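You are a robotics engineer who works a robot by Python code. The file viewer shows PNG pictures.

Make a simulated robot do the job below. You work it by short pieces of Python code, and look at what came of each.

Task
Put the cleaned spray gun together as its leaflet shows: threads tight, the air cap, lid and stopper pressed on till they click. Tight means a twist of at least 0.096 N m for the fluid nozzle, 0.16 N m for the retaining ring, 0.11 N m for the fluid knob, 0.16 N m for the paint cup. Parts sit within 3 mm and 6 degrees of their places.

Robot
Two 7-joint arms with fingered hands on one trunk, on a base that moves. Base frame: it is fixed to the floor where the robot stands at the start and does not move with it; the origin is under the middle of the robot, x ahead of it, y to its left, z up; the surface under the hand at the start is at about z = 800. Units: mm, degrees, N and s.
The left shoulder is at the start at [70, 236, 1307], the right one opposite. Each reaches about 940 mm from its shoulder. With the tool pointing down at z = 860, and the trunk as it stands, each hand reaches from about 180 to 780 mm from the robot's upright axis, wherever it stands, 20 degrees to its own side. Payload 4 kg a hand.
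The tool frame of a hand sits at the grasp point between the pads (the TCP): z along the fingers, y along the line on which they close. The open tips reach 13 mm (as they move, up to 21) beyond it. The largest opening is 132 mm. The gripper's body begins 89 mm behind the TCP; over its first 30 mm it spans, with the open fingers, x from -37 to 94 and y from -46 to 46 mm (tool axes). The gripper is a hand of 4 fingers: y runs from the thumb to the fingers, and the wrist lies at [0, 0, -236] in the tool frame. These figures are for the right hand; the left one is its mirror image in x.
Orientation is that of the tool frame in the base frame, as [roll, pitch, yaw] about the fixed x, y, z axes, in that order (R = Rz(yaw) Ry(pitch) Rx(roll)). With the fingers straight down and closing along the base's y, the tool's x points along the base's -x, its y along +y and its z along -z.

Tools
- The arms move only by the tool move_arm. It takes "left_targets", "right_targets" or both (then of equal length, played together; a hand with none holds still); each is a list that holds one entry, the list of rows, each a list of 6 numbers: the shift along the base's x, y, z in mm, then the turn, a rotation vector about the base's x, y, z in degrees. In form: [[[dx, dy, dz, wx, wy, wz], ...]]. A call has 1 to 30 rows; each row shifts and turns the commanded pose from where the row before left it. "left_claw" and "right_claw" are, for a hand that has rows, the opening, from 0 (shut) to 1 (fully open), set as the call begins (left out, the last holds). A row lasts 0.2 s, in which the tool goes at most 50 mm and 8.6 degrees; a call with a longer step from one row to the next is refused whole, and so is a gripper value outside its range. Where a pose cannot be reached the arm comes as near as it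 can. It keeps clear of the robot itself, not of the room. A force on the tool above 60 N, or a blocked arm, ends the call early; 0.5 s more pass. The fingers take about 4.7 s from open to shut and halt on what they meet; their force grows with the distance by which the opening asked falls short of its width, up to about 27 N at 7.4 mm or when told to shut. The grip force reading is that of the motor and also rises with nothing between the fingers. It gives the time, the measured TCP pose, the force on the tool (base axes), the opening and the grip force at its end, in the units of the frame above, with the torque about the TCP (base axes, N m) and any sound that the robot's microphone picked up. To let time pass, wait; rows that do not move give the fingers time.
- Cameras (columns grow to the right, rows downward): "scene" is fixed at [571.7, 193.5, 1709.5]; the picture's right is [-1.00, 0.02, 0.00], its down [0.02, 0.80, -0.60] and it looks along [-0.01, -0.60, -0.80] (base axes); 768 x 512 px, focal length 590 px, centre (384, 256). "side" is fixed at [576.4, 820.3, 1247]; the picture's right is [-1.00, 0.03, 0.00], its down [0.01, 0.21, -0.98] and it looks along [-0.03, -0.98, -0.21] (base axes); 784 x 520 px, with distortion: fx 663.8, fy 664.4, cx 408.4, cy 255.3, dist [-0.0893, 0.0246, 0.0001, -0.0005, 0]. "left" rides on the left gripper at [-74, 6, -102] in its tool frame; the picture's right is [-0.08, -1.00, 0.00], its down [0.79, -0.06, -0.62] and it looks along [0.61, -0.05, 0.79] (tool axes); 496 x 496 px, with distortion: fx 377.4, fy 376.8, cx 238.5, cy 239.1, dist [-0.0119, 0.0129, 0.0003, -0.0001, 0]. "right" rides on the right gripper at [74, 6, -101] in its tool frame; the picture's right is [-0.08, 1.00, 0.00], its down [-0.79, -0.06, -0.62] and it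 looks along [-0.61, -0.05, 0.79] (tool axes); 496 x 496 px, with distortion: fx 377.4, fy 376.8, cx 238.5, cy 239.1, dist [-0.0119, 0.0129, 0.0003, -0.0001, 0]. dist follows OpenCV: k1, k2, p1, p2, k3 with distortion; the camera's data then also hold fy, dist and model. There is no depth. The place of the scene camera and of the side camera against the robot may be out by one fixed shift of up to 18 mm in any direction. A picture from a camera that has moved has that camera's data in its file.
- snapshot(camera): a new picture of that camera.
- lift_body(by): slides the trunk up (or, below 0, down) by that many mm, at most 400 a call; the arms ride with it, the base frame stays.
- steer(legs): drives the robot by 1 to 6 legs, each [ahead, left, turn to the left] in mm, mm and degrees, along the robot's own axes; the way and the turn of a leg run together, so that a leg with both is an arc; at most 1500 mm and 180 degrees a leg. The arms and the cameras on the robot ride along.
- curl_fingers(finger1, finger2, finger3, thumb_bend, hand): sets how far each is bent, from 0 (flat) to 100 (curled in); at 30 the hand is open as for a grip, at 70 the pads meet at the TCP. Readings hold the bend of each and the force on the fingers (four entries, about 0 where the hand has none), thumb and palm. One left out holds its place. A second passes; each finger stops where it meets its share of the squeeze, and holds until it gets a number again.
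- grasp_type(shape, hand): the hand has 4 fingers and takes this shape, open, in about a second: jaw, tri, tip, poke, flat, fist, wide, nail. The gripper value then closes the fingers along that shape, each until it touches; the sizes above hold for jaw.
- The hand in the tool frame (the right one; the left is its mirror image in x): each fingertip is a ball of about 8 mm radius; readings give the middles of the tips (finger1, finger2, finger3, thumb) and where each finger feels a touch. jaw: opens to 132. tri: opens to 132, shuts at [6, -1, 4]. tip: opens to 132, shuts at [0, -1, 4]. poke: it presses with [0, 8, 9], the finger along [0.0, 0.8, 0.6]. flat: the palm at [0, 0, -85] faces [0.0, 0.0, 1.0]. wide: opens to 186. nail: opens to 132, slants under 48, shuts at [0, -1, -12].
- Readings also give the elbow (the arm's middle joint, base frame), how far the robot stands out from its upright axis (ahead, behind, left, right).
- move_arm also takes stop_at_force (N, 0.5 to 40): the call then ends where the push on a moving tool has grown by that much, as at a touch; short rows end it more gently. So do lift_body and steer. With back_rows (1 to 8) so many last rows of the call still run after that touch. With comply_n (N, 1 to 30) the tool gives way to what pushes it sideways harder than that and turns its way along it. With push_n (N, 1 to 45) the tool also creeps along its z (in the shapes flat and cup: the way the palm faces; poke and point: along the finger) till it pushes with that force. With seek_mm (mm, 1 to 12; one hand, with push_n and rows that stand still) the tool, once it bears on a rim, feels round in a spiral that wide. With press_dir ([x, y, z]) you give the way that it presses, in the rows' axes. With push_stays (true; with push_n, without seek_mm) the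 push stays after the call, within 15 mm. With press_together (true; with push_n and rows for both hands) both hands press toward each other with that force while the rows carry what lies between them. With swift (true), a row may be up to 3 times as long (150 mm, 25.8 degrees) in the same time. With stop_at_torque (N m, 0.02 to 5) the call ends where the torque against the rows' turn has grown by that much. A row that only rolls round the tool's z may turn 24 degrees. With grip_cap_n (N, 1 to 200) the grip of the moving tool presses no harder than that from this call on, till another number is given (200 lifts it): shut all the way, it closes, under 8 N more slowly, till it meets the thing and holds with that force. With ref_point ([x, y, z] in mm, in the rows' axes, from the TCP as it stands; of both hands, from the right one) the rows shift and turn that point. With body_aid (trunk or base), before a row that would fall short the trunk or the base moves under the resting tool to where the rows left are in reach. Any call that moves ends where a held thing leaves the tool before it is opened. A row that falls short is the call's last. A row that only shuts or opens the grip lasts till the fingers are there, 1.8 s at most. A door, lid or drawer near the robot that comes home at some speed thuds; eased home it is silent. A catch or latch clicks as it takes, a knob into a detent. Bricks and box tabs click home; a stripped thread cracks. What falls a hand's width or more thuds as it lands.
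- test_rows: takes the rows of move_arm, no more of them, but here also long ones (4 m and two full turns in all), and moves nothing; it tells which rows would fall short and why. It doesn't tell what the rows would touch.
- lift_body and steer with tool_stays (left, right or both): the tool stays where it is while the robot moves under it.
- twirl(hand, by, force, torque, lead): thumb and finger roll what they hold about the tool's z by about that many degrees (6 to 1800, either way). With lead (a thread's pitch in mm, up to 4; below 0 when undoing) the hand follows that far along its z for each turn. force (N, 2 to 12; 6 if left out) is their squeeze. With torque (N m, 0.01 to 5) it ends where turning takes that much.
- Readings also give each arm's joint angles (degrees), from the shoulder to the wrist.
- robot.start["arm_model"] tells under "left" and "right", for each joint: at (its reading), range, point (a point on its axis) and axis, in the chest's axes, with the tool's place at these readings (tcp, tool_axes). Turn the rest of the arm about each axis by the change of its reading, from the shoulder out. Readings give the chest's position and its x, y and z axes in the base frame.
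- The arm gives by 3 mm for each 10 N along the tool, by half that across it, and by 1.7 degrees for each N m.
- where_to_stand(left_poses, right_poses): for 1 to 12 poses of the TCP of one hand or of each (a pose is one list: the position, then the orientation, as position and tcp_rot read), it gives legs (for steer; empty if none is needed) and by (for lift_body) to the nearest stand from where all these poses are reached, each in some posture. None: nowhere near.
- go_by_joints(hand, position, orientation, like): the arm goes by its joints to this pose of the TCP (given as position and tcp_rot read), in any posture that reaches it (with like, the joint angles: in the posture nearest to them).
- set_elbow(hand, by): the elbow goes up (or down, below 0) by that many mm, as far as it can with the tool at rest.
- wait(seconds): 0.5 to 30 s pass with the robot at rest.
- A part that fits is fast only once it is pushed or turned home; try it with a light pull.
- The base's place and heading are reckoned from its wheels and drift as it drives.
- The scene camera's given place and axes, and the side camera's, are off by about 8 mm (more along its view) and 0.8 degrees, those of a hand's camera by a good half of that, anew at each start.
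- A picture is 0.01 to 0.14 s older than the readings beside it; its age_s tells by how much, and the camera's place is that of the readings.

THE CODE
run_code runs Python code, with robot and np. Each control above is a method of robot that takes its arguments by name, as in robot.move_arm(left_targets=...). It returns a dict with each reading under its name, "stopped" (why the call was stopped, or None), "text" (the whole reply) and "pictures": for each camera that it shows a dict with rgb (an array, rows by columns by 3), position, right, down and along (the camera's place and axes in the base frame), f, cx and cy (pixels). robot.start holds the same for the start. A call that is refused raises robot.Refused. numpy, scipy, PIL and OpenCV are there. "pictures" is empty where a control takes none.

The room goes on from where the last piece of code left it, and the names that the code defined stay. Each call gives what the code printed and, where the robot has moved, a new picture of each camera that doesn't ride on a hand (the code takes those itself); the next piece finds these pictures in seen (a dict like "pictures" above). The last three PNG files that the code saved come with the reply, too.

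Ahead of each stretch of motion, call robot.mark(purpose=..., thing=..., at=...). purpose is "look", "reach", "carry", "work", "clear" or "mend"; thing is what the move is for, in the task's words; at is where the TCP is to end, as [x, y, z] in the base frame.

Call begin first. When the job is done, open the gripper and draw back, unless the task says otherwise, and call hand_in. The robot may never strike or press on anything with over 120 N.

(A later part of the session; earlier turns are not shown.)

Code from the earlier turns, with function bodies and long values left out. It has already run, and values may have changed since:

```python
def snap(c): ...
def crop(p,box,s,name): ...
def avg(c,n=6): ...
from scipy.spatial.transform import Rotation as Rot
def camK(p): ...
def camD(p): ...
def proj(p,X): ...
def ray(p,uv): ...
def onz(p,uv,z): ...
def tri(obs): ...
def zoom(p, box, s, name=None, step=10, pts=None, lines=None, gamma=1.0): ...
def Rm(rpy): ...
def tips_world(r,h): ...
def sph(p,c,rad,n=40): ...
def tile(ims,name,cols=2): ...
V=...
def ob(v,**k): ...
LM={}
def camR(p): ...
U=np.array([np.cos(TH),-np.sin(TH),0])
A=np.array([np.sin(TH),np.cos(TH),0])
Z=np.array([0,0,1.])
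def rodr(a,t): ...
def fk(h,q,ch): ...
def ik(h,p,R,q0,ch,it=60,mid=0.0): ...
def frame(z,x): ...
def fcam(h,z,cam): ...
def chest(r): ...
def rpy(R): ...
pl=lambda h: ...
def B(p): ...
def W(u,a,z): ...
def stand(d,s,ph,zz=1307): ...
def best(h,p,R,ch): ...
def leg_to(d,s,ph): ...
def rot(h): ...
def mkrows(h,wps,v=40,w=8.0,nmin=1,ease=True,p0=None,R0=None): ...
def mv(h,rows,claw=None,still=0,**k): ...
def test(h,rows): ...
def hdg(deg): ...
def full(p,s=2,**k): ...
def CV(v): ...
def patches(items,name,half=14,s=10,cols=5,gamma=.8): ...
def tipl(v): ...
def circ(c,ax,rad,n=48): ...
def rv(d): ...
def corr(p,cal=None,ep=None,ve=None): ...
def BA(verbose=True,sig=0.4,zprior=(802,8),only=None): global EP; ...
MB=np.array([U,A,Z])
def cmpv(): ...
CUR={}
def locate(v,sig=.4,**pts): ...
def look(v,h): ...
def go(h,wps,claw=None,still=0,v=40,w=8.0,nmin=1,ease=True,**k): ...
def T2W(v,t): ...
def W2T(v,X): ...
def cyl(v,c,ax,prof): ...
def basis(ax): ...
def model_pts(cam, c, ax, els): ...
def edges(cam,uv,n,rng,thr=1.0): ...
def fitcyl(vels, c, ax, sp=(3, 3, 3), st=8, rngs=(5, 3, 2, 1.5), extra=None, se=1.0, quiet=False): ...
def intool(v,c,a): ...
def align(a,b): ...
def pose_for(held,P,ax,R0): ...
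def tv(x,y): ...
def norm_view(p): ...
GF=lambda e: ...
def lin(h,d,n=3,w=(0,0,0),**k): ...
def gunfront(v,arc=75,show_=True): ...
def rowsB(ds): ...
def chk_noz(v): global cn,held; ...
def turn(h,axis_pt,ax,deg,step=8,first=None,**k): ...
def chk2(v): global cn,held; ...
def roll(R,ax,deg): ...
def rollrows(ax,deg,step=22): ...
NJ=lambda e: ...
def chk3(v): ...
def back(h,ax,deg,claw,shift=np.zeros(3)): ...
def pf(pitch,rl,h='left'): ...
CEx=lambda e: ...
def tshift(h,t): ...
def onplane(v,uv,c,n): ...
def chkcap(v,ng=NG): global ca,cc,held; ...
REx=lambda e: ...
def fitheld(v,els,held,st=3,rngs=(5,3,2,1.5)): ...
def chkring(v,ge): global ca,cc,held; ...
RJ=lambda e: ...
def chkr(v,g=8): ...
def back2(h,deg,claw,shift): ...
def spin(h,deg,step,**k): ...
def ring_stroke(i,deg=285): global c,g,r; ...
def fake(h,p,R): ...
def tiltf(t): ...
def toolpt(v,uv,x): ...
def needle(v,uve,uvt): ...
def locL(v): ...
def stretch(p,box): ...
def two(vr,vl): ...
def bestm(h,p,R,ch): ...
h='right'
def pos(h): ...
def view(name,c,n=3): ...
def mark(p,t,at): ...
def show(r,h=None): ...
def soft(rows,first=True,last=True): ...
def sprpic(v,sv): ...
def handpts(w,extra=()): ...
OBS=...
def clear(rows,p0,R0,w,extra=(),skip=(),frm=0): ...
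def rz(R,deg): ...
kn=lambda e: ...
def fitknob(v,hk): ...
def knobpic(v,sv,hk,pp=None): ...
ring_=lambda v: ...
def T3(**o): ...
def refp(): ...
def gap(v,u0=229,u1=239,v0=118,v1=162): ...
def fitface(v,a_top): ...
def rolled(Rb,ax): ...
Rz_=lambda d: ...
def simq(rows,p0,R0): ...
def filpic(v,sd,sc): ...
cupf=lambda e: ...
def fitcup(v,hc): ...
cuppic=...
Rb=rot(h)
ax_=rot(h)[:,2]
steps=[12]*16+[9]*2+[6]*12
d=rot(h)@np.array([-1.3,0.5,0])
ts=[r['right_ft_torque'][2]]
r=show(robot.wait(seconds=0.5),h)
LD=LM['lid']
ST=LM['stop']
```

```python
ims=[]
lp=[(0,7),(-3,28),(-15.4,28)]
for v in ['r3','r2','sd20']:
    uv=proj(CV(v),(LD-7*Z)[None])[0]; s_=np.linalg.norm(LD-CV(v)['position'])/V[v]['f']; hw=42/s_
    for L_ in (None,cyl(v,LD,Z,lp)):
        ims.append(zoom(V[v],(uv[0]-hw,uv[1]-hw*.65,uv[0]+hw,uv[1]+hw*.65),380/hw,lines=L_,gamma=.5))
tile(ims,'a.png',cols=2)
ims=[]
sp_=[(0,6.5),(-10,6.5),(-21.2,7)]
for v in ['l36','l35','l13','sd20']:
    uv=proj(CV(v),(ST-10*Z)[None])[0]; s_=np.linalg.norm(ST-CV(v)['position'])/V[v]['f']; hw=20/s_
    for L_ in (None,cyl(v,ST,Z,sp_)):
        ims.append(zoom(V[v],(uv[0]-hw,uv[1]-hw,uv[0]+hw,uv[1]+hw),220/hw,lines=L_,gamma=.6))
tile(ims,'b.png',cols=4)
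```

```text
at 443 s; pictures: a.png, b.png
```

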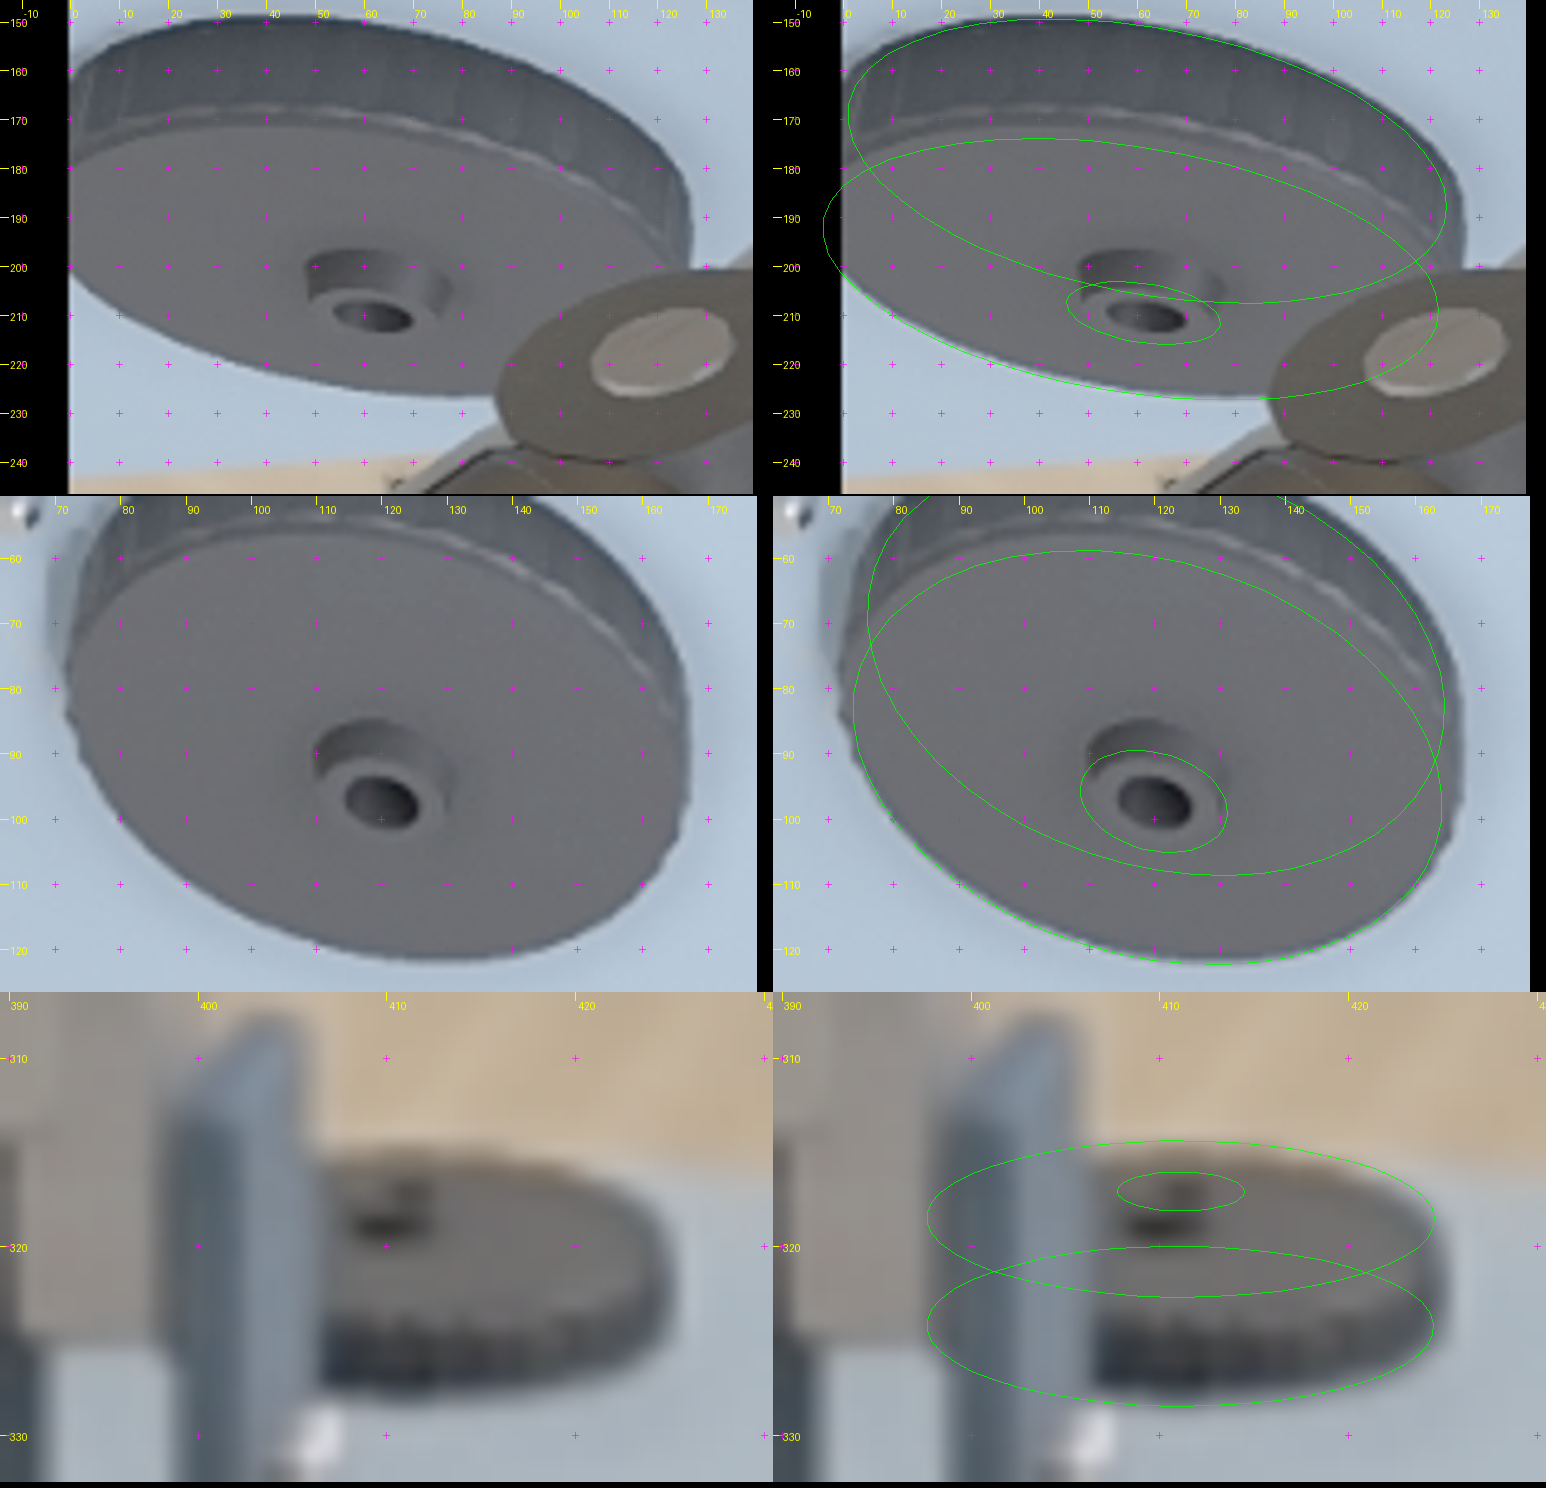

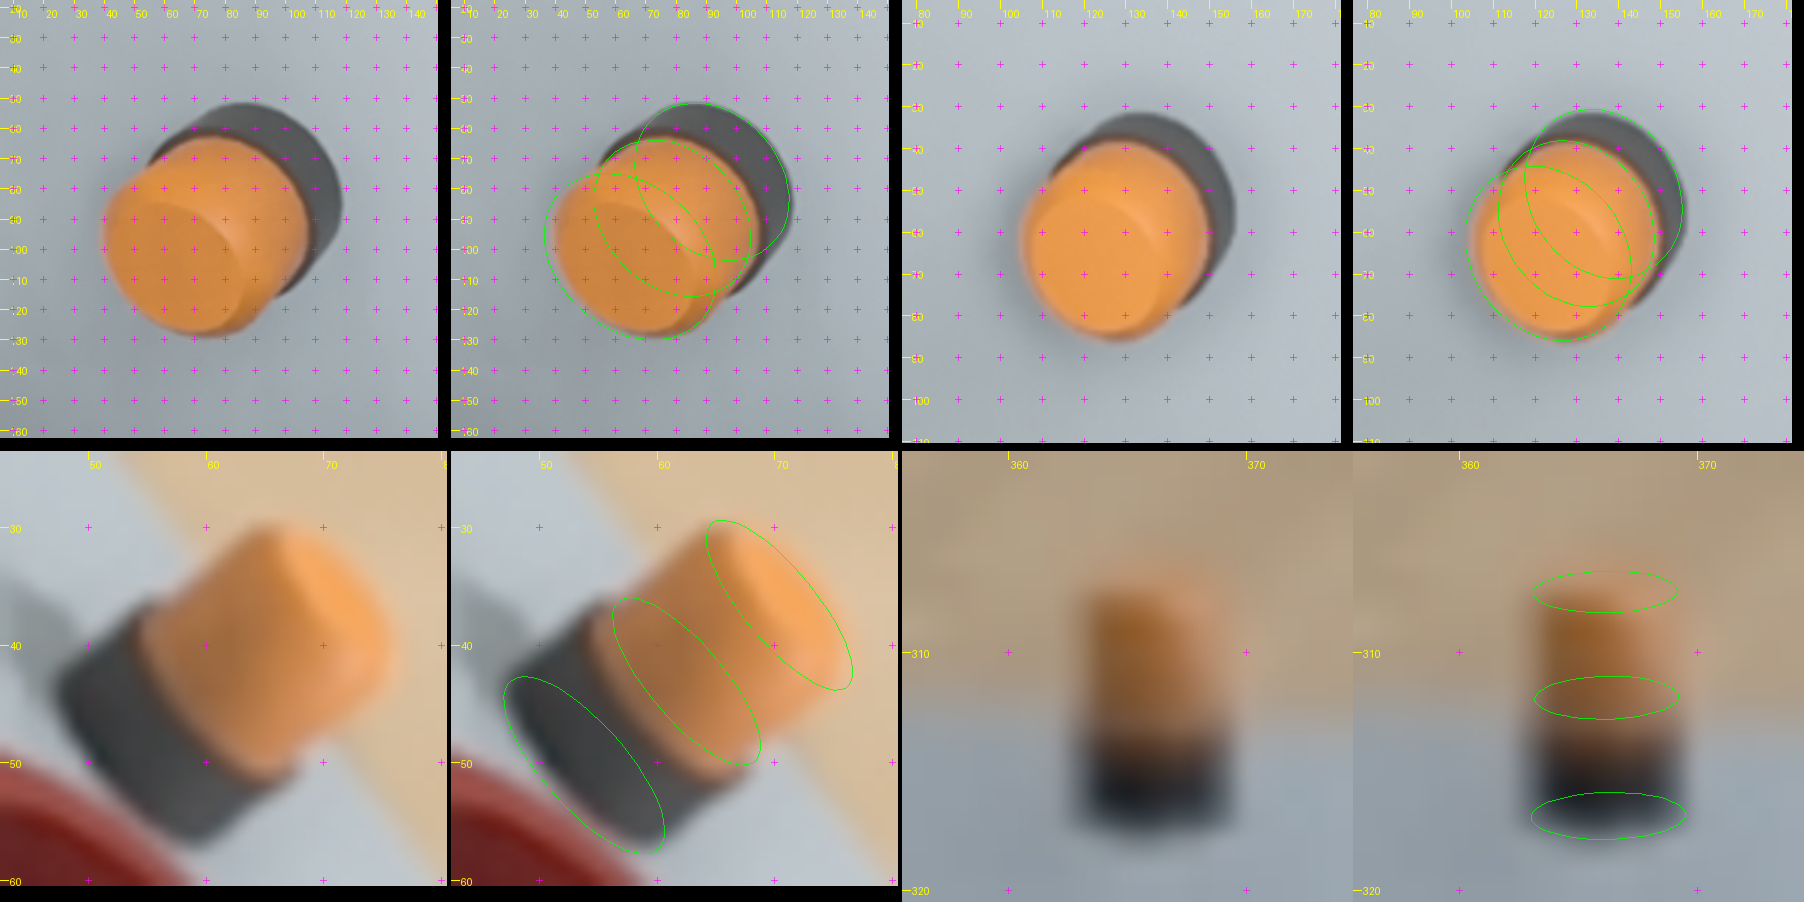

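```python
ims=[]
for sd,v in (('sd33','r44'),('sd34','r45'),('sd35','r46'),('sd36','r49'),('sd37','r50')):
    c_=CV(sd); uv=proj(c_,T2W(v,np.zeros(3))[None])[0]
    L_=[]
    for y_ in (-38,34):
        for z_ in (4,13,17):
            L_.append(proj(c_,np.array([T2W(v,np.array([x_,yy,z_])) for x_,yy in ((-6,y_-4),(6,y_-4),(6,y_+4),(-6,y_+4),(-6,y_-4))])))
    ims.append(zoom(V[sd],(uv[0]-36,uv[1]-14,uv[0]+36,uv[1]+18),12,lines=L_,gamma=.55))
tile(ims,'a.png',cols=2)
le=lambda e:[('c',-4+e[1],e[0],120,240),('c',-15.4,e[2],-60,60),('c',0,e[3],0,360)]
cl,_,el,pp=fitcyl({'r2':le,'r3':le},LD,Z,sp=(1,1,.01),st=.01,extra=[29,0,29.5,3.6],rngs=(3,2,1))
```

```text
fit c [  -4.15 -172.87  818.83] ax [0.0, 0.0, 1.0] extra [28.4   0.31 29.33  3.59] sd [0.05 0.07 0.01 0.01 0.01 0.25 0.17 0.11 0.04] med 0.23 n 146
at 443 s; pictures: a.png
```

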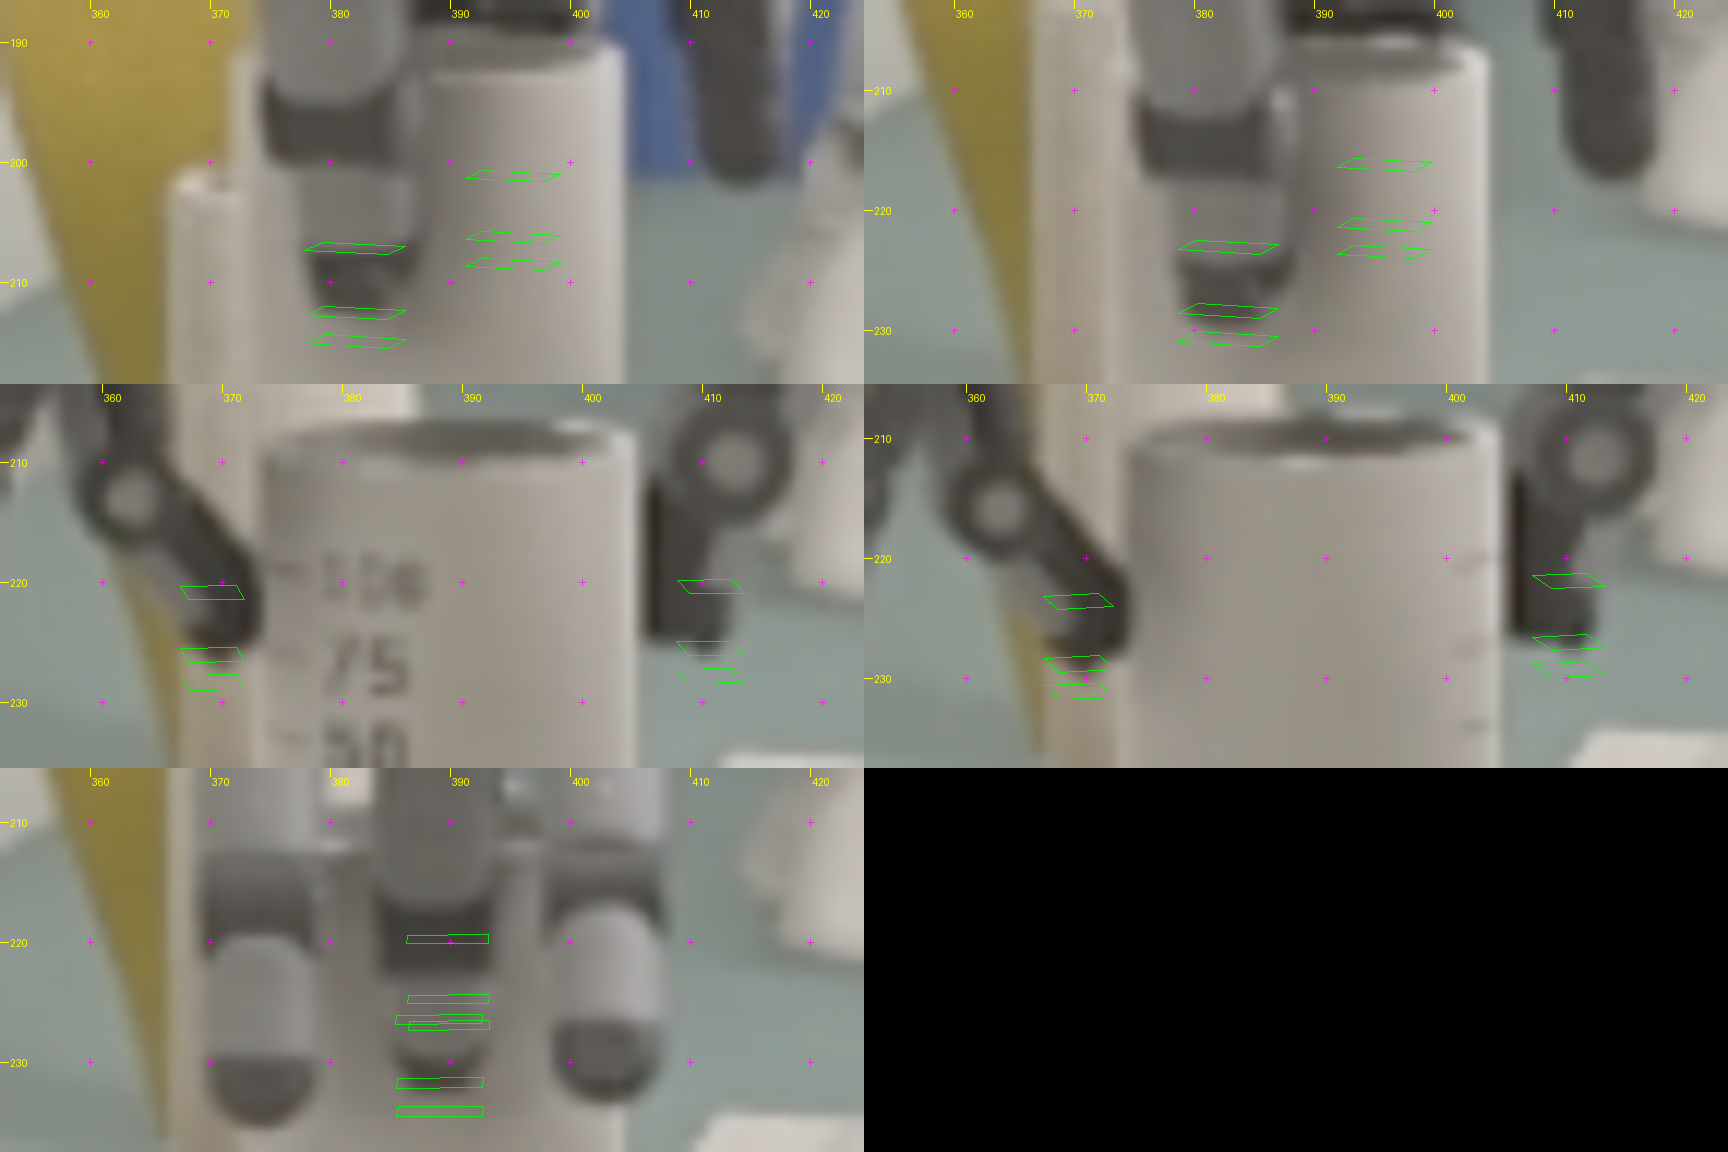

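```python
CT=W(-0.7,23.2,1069.8)
OBS['cup']=(W(-.7,23.2,1020),W(-.7,23.2,1055),31); OBS.pop('inlet'); OBS['stand']=(W(0,-30,810),W(0,-30,862),28)
mark('clear','paint cup',pos(h)+44*Z)
CUR.pop(h,None)
r=mv(h,rowsB([(0,0,0),(0,0,10),(0,0,20),(0,0,14)]),claw=68/132)
c=look('r51',h)
hc,a_,b_,pp=fitcup('r51',(W2T('r51',CT),np.array([0,0,-1.])))
Rl=fcam(h,-Z,A-U); PL=np.r_[cl[:2],818.0]
p0,R0=CUR[h]
wps=[(W(-4,-100,1098),rz(R0,18)),(W(-5,-175,1030),rz(Rl,-8)),(W(-5,-182,930),Rl),(PL+34*Z,Rl)]
rows=mkrows(h,wps,p0=p0,R0=R0); clear(rows,p0,R0,72,skip=('lid',)); t=test(h,rows); simq(rows,p0,R0)
```

```text
t 445.6 stopped: None
  * right joints allow a turn about the tool's z of : [80.0, -260.0]
  right B [  -2.05   22.49 1097.7 ] rot [179.4, -0.7, 171.8] F(uaz) [-0.23 -0.36  0.5 ] T(uaz) [-0.03 -0.02  0.  ] w 67.1 ff 0.1 [0.1, 0.1, 0.1, 0.0, 0.0, 0.1] q [132.3, 49.2, -122.9, 125.4, -74.7, 22.5, 87.9]
r51 tcp [  -1.98   22.41 1097.29] x [-0.998, -0.064, 0.011] z [-0.012, 0.01, -1.0]
fit c [   0.59   23.45 1069.58] ax [-0.001, 0.001, 1.0] extra [] sd [0.06 0.04 0.1  0.08 0.08] med 0.03 n 102
  in tool [-2.94  0.57 27.68] tilt x,y deg [0.68 0.71]
  neck rel inlet [  1.34   0.14 -12.  ] axis [-0.0005, 0.0013, 1.0]
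{'table': (33, 11, 0), 'gun': (32, 8, 16), 'handle': (35, 11, 16), 'cup': (-4, 1, 0), 'tray': (46, 11, 17), 'stand': (36, 11, 17)}
12 rows: right hand would fall short: row 5, 6 (row 5: joint 3, 5 at its end (1 is at the shoulder); short by 19.0 mm and 4.0 degrees; another posture of the arm reaches the last pose; with body_aid the robot looks for a place from which the rows are in reach)
right fingertips at the last pose, as now bent (base frame): [[612.0, -425.0, 863.0], [575.0, -477.0, 846.0], [637.0, -463.0, 863.0], [504.0, -523.0, 849.0]]
[[134, 53, -124, 126, -77, 22, 87], [142, 65, -132, 128, -83, 21, 87], [156, 74, -146, 127, -83, 17, 89], [150, 84, -146, 125, -83, 6, 96], [134, 85, -146, 122, -78, -3, 99], [117, 79, -146, 117, -61, -8, 99]] [113, 76, -146, 115, -57, -9, 99]
at 446 s; pictures: scene, side
```

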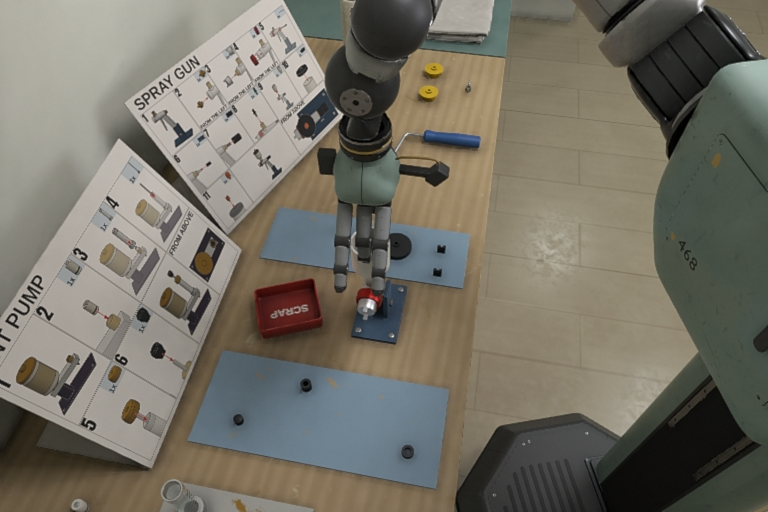

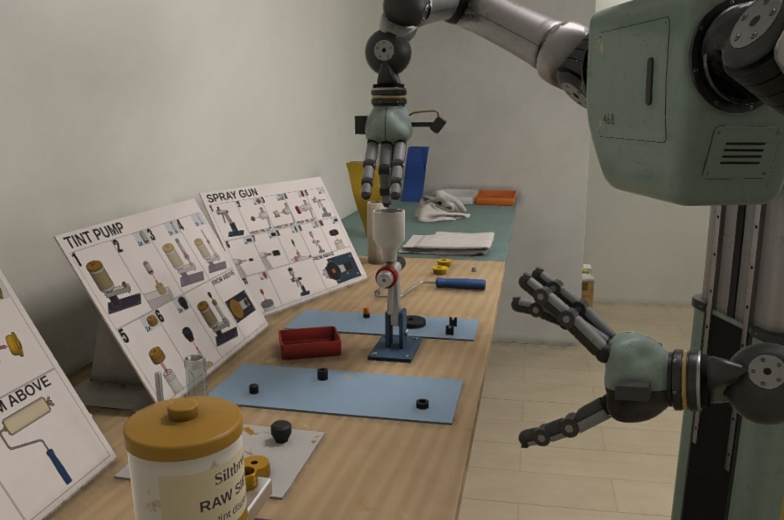

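```python
OBS['cup']=(W(-.7,23.2,1020),W(-.7,23.2,1046),31)
wps=[(W(62,-55,1094),rz(R0,16)),(W(70,-140,1000),rz(Rl,-10)),(W(12,-174,900),Rl),(PL+32*Z,Rl)]
rows=mkrows(h,wps,p0=p0,R0=R0); clear(rows,p0,R0,72,skip=('lid',)); t=test(h,rows); simq(rows,p0,R0)
p=p0.copy()
for r_ in rows[:5]: p=p+np.array(r_[:3]); print(B(p))
if t.startswith('every'):
    CUR.pop(h,None); mark('reach','lid',PL)
    r=mv(h,soft(rows,first=False),claw=76/132,still=2)
    c=look('r52',h)
    lide=lambda e:[('c',-3.7,e[0],110,250),('c',-15.4,e[1],-70,70),('c',0,3.6,0,360)]
    cl2,_,el,pp=fitcyl({'r52':lide},cl,Z,sp=(3,3,.01),st=.01,extra=[28.4,29.4],rngs=(7,4,2,1))
    zoom(V['r52'],(110,50,360,260),4.5,'a.png',pts=pp['r52'],gamma=.6); print(r['right_fingertips'])
```

```text
{'table': (31, 11, 0), 'gun': (41, 11, 9), 'handle': (34, 11, 16), 'cup': (14, 1, 0), 'tray': (45, 11, 17), 'stand': (36, 11, 17)}
12 rows: every row is in reach
right fingertips at the last pose, as now bent (base frame): [[612.0, -424.0, 861.0], [575.0, -477.0, 845.0], [638.0, -463.0, 861.0], [504.0, -523.0, 847.0]]
[[132, 51, -125, 122, -76, 22, 85], [133, 56, -129, 113, -79, 21, 82], [133, 64, -133, 112, -80, 15, 87], [127, 70, -137, 111, -75, 8, 93], [123, 77, -141, 115, -70, -1, 97], [115, 77, -145, 116, -60, -8, 99]] [112, 76, -146, 115, -56, -9, 99]
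[  14.11    7.7  1097.16]
[  42.71  -20.88 1096.25]
[  60.21  -48.16 1094.55]
[  64.91  -75.1  1085.61]
[  67.87 -102.53 1058.58]
t 449.1 stopped: None
  * right_mean force : [-0.13, -0.06, 0.2]
  * right joints allow a turn about the tool's z of : [70.0, -270.0]
  right B [  -1.19 -172.49  848.8 ] rot [-179.7, 0.1, 123.3] F(uaz) [-0.77  0.76 -0.1 ] T(uaz) [0.01 0.   0.  ] w 74.5 ff 0.1 [0.0, 0.1, 0.0, 0.0, 0.1, 0.1] q [92.5, 79.8, -121.6, 115.2, -63.3, -11.7, 97.5]
   meanF(uaz) [-0.11 -0.09  0.2 ]
r52 tcp [  -1.88 -172.73  849.78] x [-0.71, 0.704, -0.002] z [-0.002, -0.005, -1.0]
fit c [  -3.26 -172.87  818.83] ax [0.0, 0.0, 1.0] extra [28.66 29.57] sd [0.04 0.04 0.01 0.01 0.01 0.07 0.06] med 0.24 n 77
[[22.9, 101.7, -12.3], [0.6, 46.3, 4.3], [-22.7, 102.9, -13.0], [-0.2, -47.8, 2.8]]
at 449 s; pictures: scene, side, a.png
```

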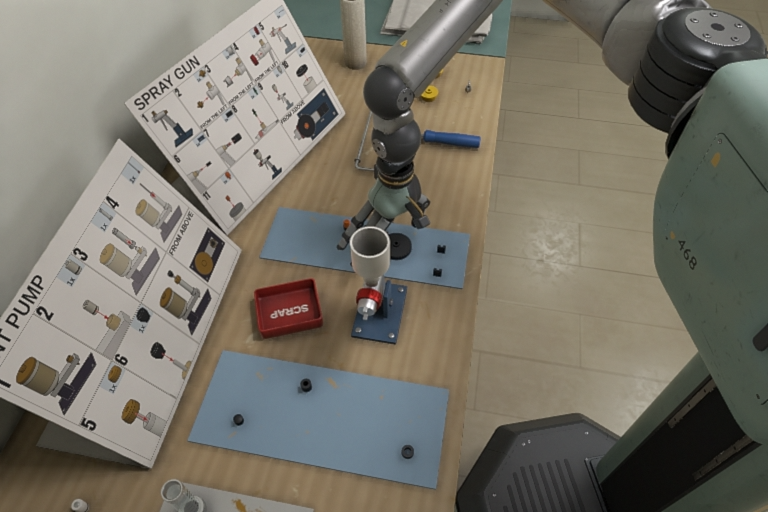

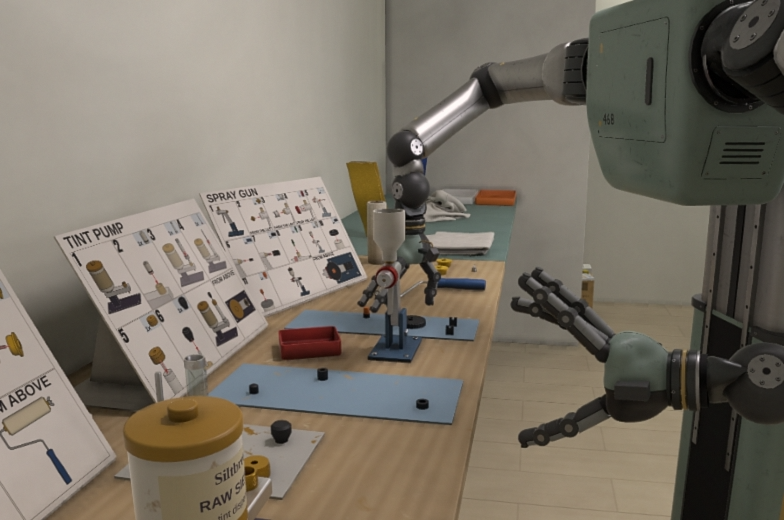

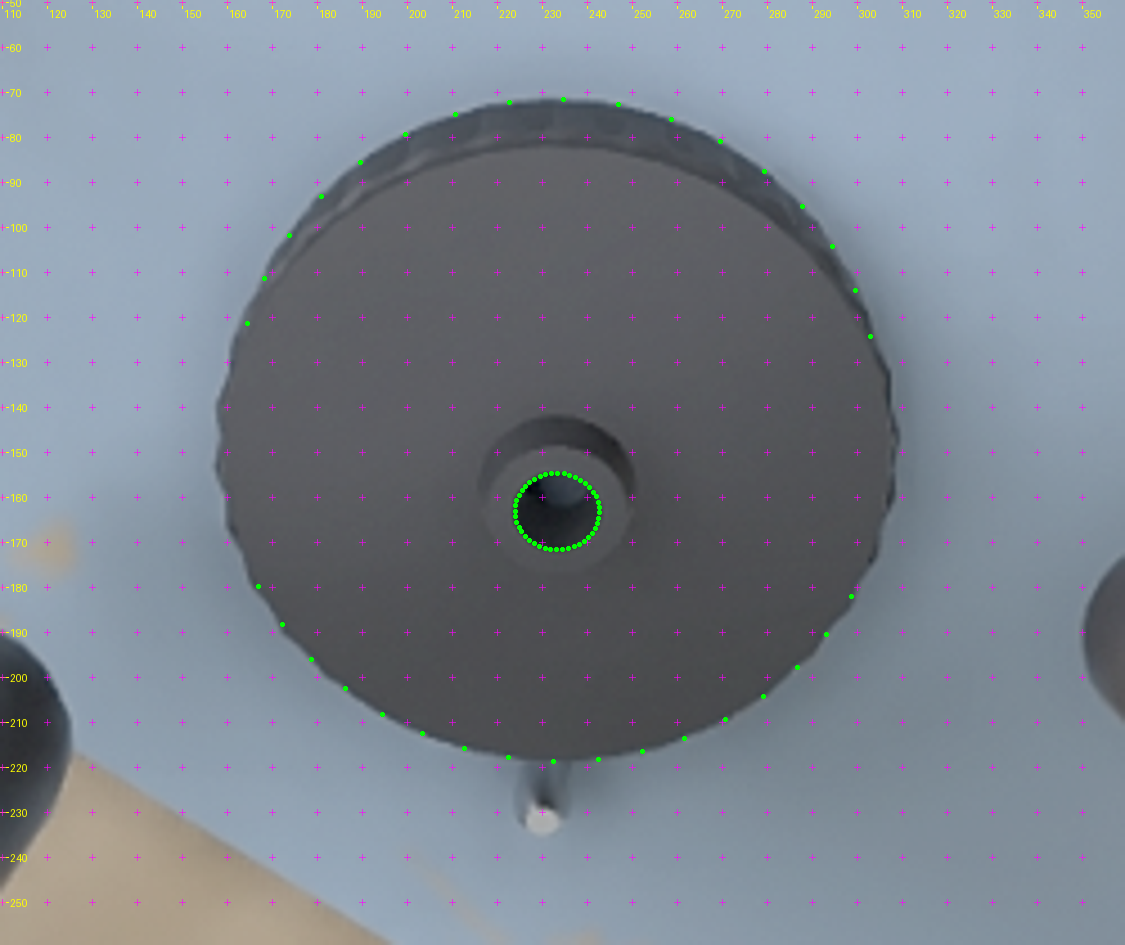

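```python
p0,R0=CUR.pop(h)
dd=MB@(cl2+Rl@np.array([0,0.6,0])-p0)
wv=MB@Rot.from_matrix(Rl@R0.T).as_rotvec(degrees=True)*.7
r=mv(h,rowsB([(dd[0]*.8,dd[1]*.8,-4)+tuple(wv)]+[(0,0,-5)]*4+[(0,0,-3.5)]+[(0,0,-1.1)]*7),stop_at_force=2)
c=look('r53',h)
lid_e=lide(el)
cl3,al,_,pp=fitcyl({'r53':lid_e},cl2,Z,sp=(3,3,3),st=.01,rngs=(6,4,2,1)); hl=intool('r53',cl3,al)
zoom(V['r53'],(100,90,370,290),4.5,'a.png',pts=pp['r53'],gamma=.6); print(r['right_fingertips'])
```

```text
t 452.0 stopped: stopped in row 12 (right hand): the force on the tool changed by as much as was asked; the commanded pose now lies on the row's line, as far along as the tool got
  * right joints allow a turn about the tool's z of : [70.0, -270.0]
  * stopped in row 12 (right hand) : the force on the tool changed by as much as was asked; the commanded pose now lies on the row's line, as far along as the tool got
  right B [  -2.42 -172.95  817.9 ] rot [-179.8, 0.1, 123.3] F(uaz) [ 0.35  0.28 -0.8 ] T(uaz) [ 0.02  0.   -0.01] w 74.7 ff 0.1 [0.0, 0.1, 0.0, 0.0, 0.0, 0.0] q [87.9, 77.3, -122.7, 112.1, -57.6, -13.0, 96.2]
r53 tcp [  -3.62 -172.41  818.91] x [-0.71, 0.704, -0.002] z [-0.001, -0.004, -1.0]
fit c [  -4.16 -173.13  819.08] ax [0.0, -0.0, 1.0] extra [] sd [0.05 0.06 0.11 0.01 0.01] med 0.05 n 76
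  in tool [-0.12 -0.88 -0.16] tilt x,y deg [-0.13 -0.18]
[[22.9, 101.7, -12.3], [0.6, 46.3, 4.3], [-22.7, 102.9, -13.0], [-0.2, -47.8, 2.8]]
at 452 s; pictures: scene, side, a.png
```

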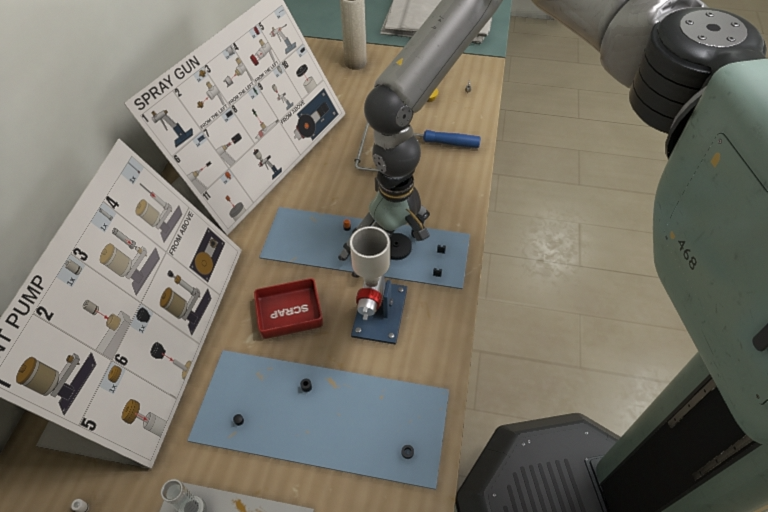

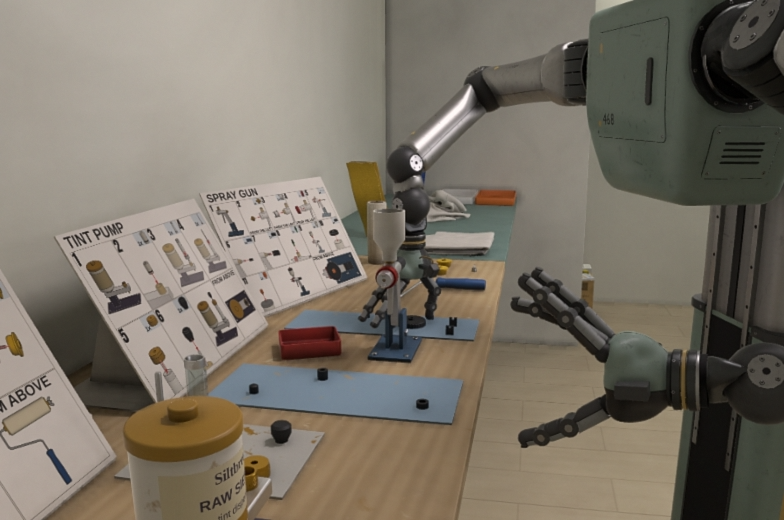

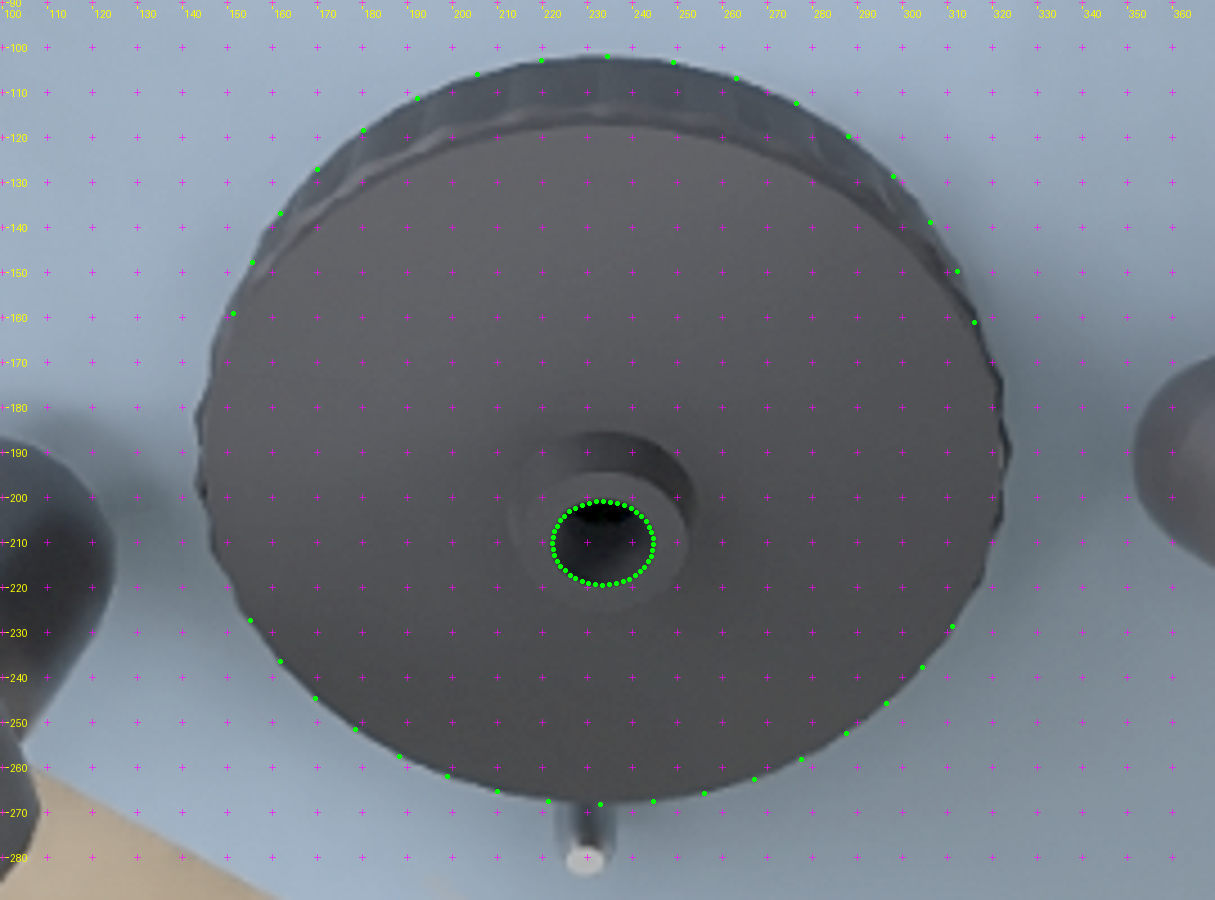

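```python
CUR.pop(h,None)
r=mv(h,rowsB([(0,0,-0.8)]),claw=0,still=3,grip_cap_n=11)
print(r['right_fingertips'])
def fitlid(v,hl):
    Rt=CV(v)['Rt']; a_,b_,_,pp=fitcyl({v:lid_e},T2W(v,hl[0]),Rt@hl[1],sp=(3,3,3),st=4,rngs=(6,4,2,1))
    o=intool(v,a_,b_); print('  skirt rel cup rim',MB@(a_-15.4*b_-CT),'axis',(MB@b_).round(4).tolist()); return o,a_,b_,pp[v]
c=look('r54',h); hl,a_,b_,pp=fitlid('r54',hl)
ims=[zoom(V['r54'],(100,90,370,290),3.3,pts=pp,gamma=.6)]
if min(r['right_finger forces'][1],r['right_finger forces'][4])>4 and r['right_gripper_width']>48:
    mark('carry','lid',CT+6*Z); CUR.pop(h,None)
    r=mv(h,rowsB([(0,0,3),(0,0,6),(0,0,6)]),still=2)
    c=look('r55',h); hl,a_,b_,pp=fitlid('r55',hl)
    ims.append(zoom(V['r55'],(100,90,370,290),3.3,pts=pp,gamma=.6))
tile(ims,'a.png')
```

```text
t 454.2 stopped: None
  * right_mean force : [0.76, 0.43, 2.78]
  * right_touch : [None, [-0.5, 31.7, 5.9], None, [0.5, -28.4, 4.4]]
  * right joints allow a turn about the tool's z of : [70.0, -270.0]
  right B [  -2.52 -172.46  818.  ] rot [-179.8, 0.2, 123.4] F(uaz) [-0.13 -0.33  3.2 ] T(uaz) [ 0.   -0.01 -0.02] w 53.8 ff 11.0 [0.0, 10.1, 0.0, 0.0, 9.3, 0.0] q [87.9, 77.3, -122.7, 112.2, -57.6, -13.0, 96.2]
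   meanF(uaz) [0.66 0.58 2.78]
[[22.5, 88.0, -1.0], [0.3, 36.3, 5.0], [-23.1, 87.6, -1.7], [-0.4, -34.4, 2.9]]
r54 tcp [  -3.77 -171.92  819.03] x [-0.71, 0.704, -0.003] z [0.0, -0.004, -1.0]
fit c [  -4.99 -171.06  822.48] ax [-0.034, -0.1, 0.994] extra [] sd [0.15 0.16 0.33 0.34 0.38] med 0.35 n 43
  in tool [ 1.47 -0.26 -3.46] tilt x,y deg [-2.84 -5.62]
  skirt rel cup rim [  -3.76 -192.71 -262.63] axis [-0.0342, -0.1001, 0.9944]
t 455.4 stopped: None
  * right_mean force : [-0.16, 0.02, -0.32]
  * right_touch : [None, [-0.3, 31.1, 6.3], None, [0.2, -27.1, 4.8]]
  * right joints allow a turn about the tool's z of : [70.0, -270.0]
  right B [  -4.57 -173.4   833.9 ] rot [-179.8, 0.0, 123.3] F(uaz) [-0.4   0.43  0.2 ] T(uaz) [ 0.03 -0.04  0.  ] w 53.0 ff 10.6 [0.1, 9.0, 0.1, 0.0, 9.5, 0.1] q [89.4, 78.8, -121.4, 113.9, -60.5, -12.6, 96.8]
   meanF(uaz) [-0.16 -0.01 -0.32]
r55 tcp [  -4.81 -173.11  833.9 ] x [-0.71, 0.705, -0.001] z [-0.002, -0.003, -1.0]
fit c [  -5.51 -172.56  837.47] ax [-0.028, -0.127, 0.991] extra [] sd [0.11 0.11 0.23 0.45 0.28] med 0.29 n 40
  in tool [ 0.88 -0.11 -3.57] tilt x,y deg [-4.03 -6.51]
  skirt rel cup rim [  -4.37 -193.8  -247.6 ] axis [-0.028, -0.1273, 0.9915]
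at 455 s; pictures: scene, side, a.png
```

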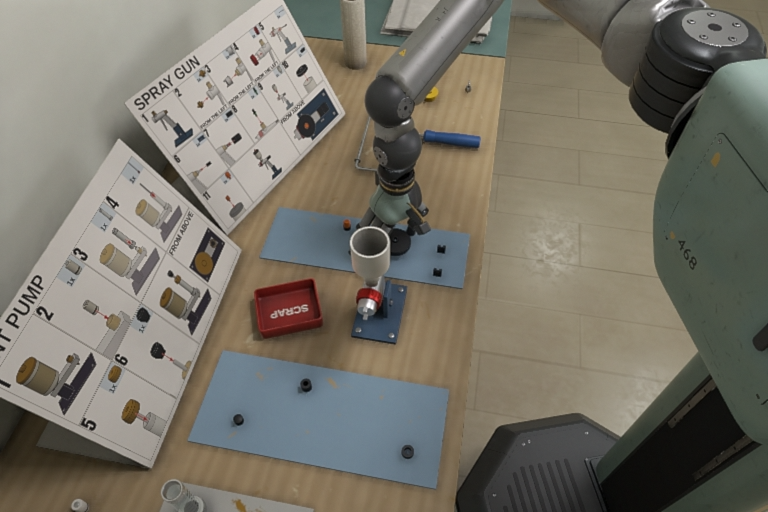

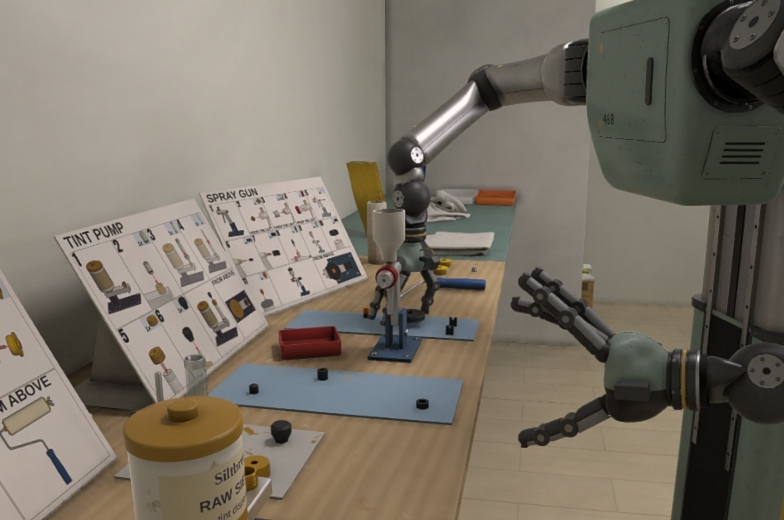

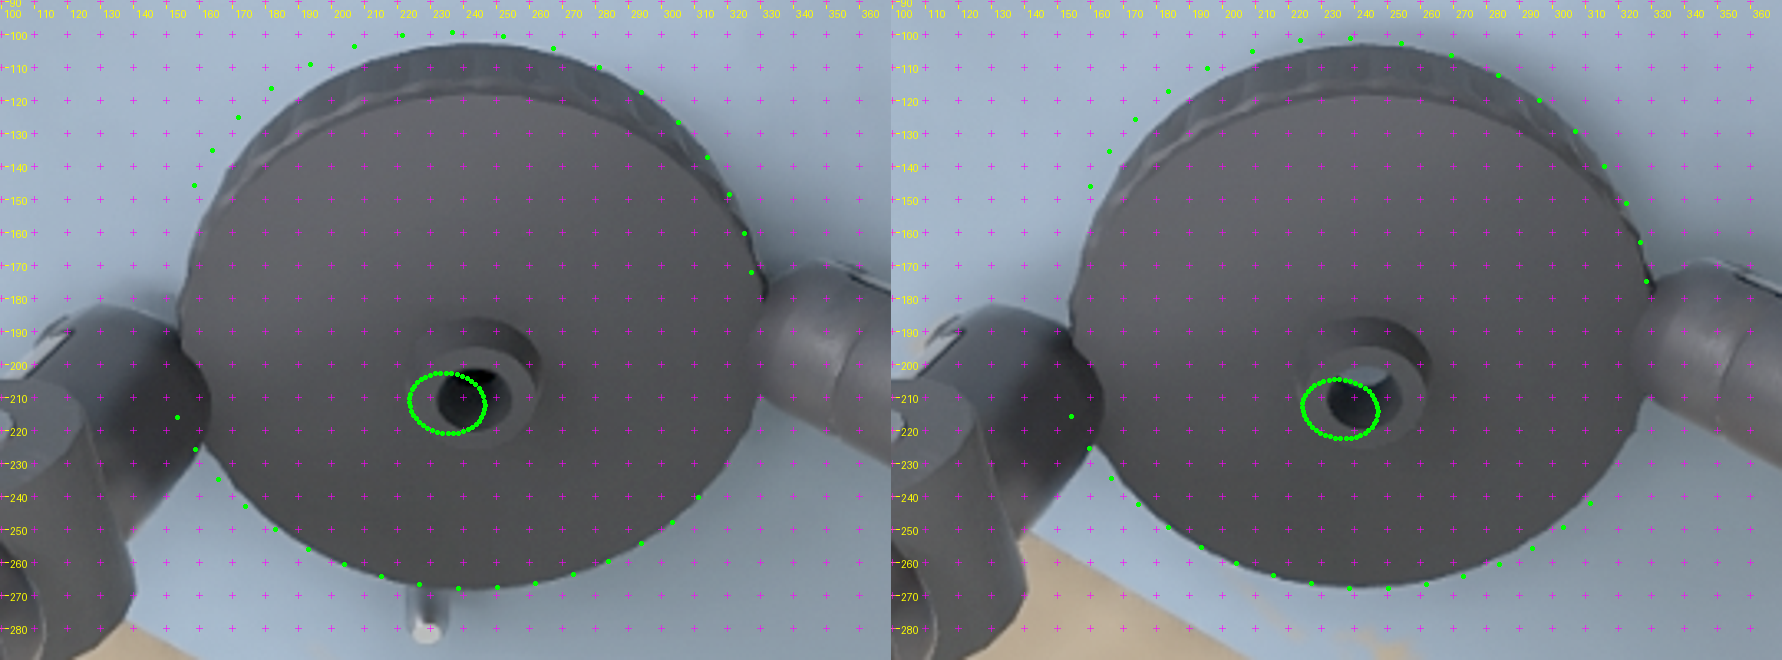

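```python
lid_e=[('c',-3.7,el[0],122,238),('c',-15.4,el[1],-65,65),('c',0,3.6,0,360),('c',-3.7,28.4,-50,50)]
a_,b_,e_,_=fitcyl({'r53':lambda e:[('c',-3.7,e[0],122,238),('c',-15.4,e[1],-65,65),('c',e[3],e[4],0,360),('c',-3.7,e[2],-50,50)]},cl3,Z,sp=(.3,.3,.01),st=.01,extra=[el[0],el[1],28.4,0,3.6],rngs=(3,2,1))
lid_e=[('c',-3.7,e_[0],122,238),('c',-15.4,e_[1],-65,65),('c',e_[3],e_[4],0,360),('c',-3.7,e_[2],-50,50)]
fitlid('r52',(W2T('r52',cl2),np.array([0,0,-1.])))
for v in('r54','r55'): hl,a_,b_,pp=fitlid(v,(np.array([-.2,2.5,-.1]),np.array([0,0,-1.])))
zoom(V['r55'],(100,90,370,290),3.3,'a.png',pts=pp,gamma=.6)
p0,R0=CUR[h]
Rl2=fcam(h,-Z,0.35*A-U)
p1_,R1=pose_for(hl,CT+0.9*U+Z*(15.4+9),Z,Rl2)
wps=[(p0+Z*45+4*U,R0),(W(68,-135,1005),rz(R0,-8)),(W(55,-45,1108),rz(R0,-20)),(p1_+np.array([6,-7,15])@MB,R1),(p1_,R1)]
rows=mkrows(h,wps,p0=p0,R0=R0,v=36); clear(rows,p0,R0,54,extra=[(x_,y_,10,7) for x_,y_ in((24,0),(-24,0),(0,24),(0,-24))],skip=('lid',)); t=test(h,rows)
```

```text
fit c [  -4.14 -173.15  819.08] ax [0.0, -0.0, 1.0] extra [28.6  29.59 29.07 -0.02  3.65] sd [0.1  0.12 0.01 0.01 0.01 0.13 0.14 0.14 0.24 0.03] med 0.13 n 86
fit c [  -3.27 -172.86  818.93] ax [0.002, 0.003, 1.0] extra [] sd [0.05 0.06 0.16 0.24 0.29] med 0.13 n 84
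  in tool [ 0.95 -0.92 30.86] tilt x,y deg [-0.09 -0.1 ]
  skirt rel cup rim [  -2.6  -196.1  -266.27] axis [0.0022, 0.0025, 1.0]
fit c [  -1.73 -170.8   819.06] ax [-0.0, -0.001, 1.0] extra [] sd [0.04 0.04 0.1  0.15 0.18] med 0.01 n 83
  in tool [-0.66  2.23 -0.04] tilt x,y deg [-0.25 -0.22]
  skirt rel cup rim [  -1.03 -193.98 -266.14] axis [-0.0001, -0.0014, 1.0]
fit c [  -2.59 -172.3   833.12] ax [0.007, 0.005, 1.0] extra [] sd [0.05 0.05 0.11 0.16 0.2 ] med 0.04 n 84
  in tool [-1.01  2.15  0.78] tilt x,y deg [-0.13  0.27]
  skirt rel cup rim [  -1.99 -195.57 -252.08] axis [0.0068, 0.0045, 1.0]
{'table': (18, 0, 22), 'gun': (37, 2, 18), 'handle': (32, 0, 16), 'cup': (7, 12, 22), 'tray': (39, 0, 17), 'stand': (36, 0, 17)}
13 rows: every row is in reach
right fingertips at the last pose, as now bent (base frame): [[604.0, -229.0, 1091.0], [601.0, -279.0, 1089.0], [645.0, -251.0, 1092.0], [565.0, -338.0, 1090.0]]
at 455 s; pictures: scene, side, a.png
```

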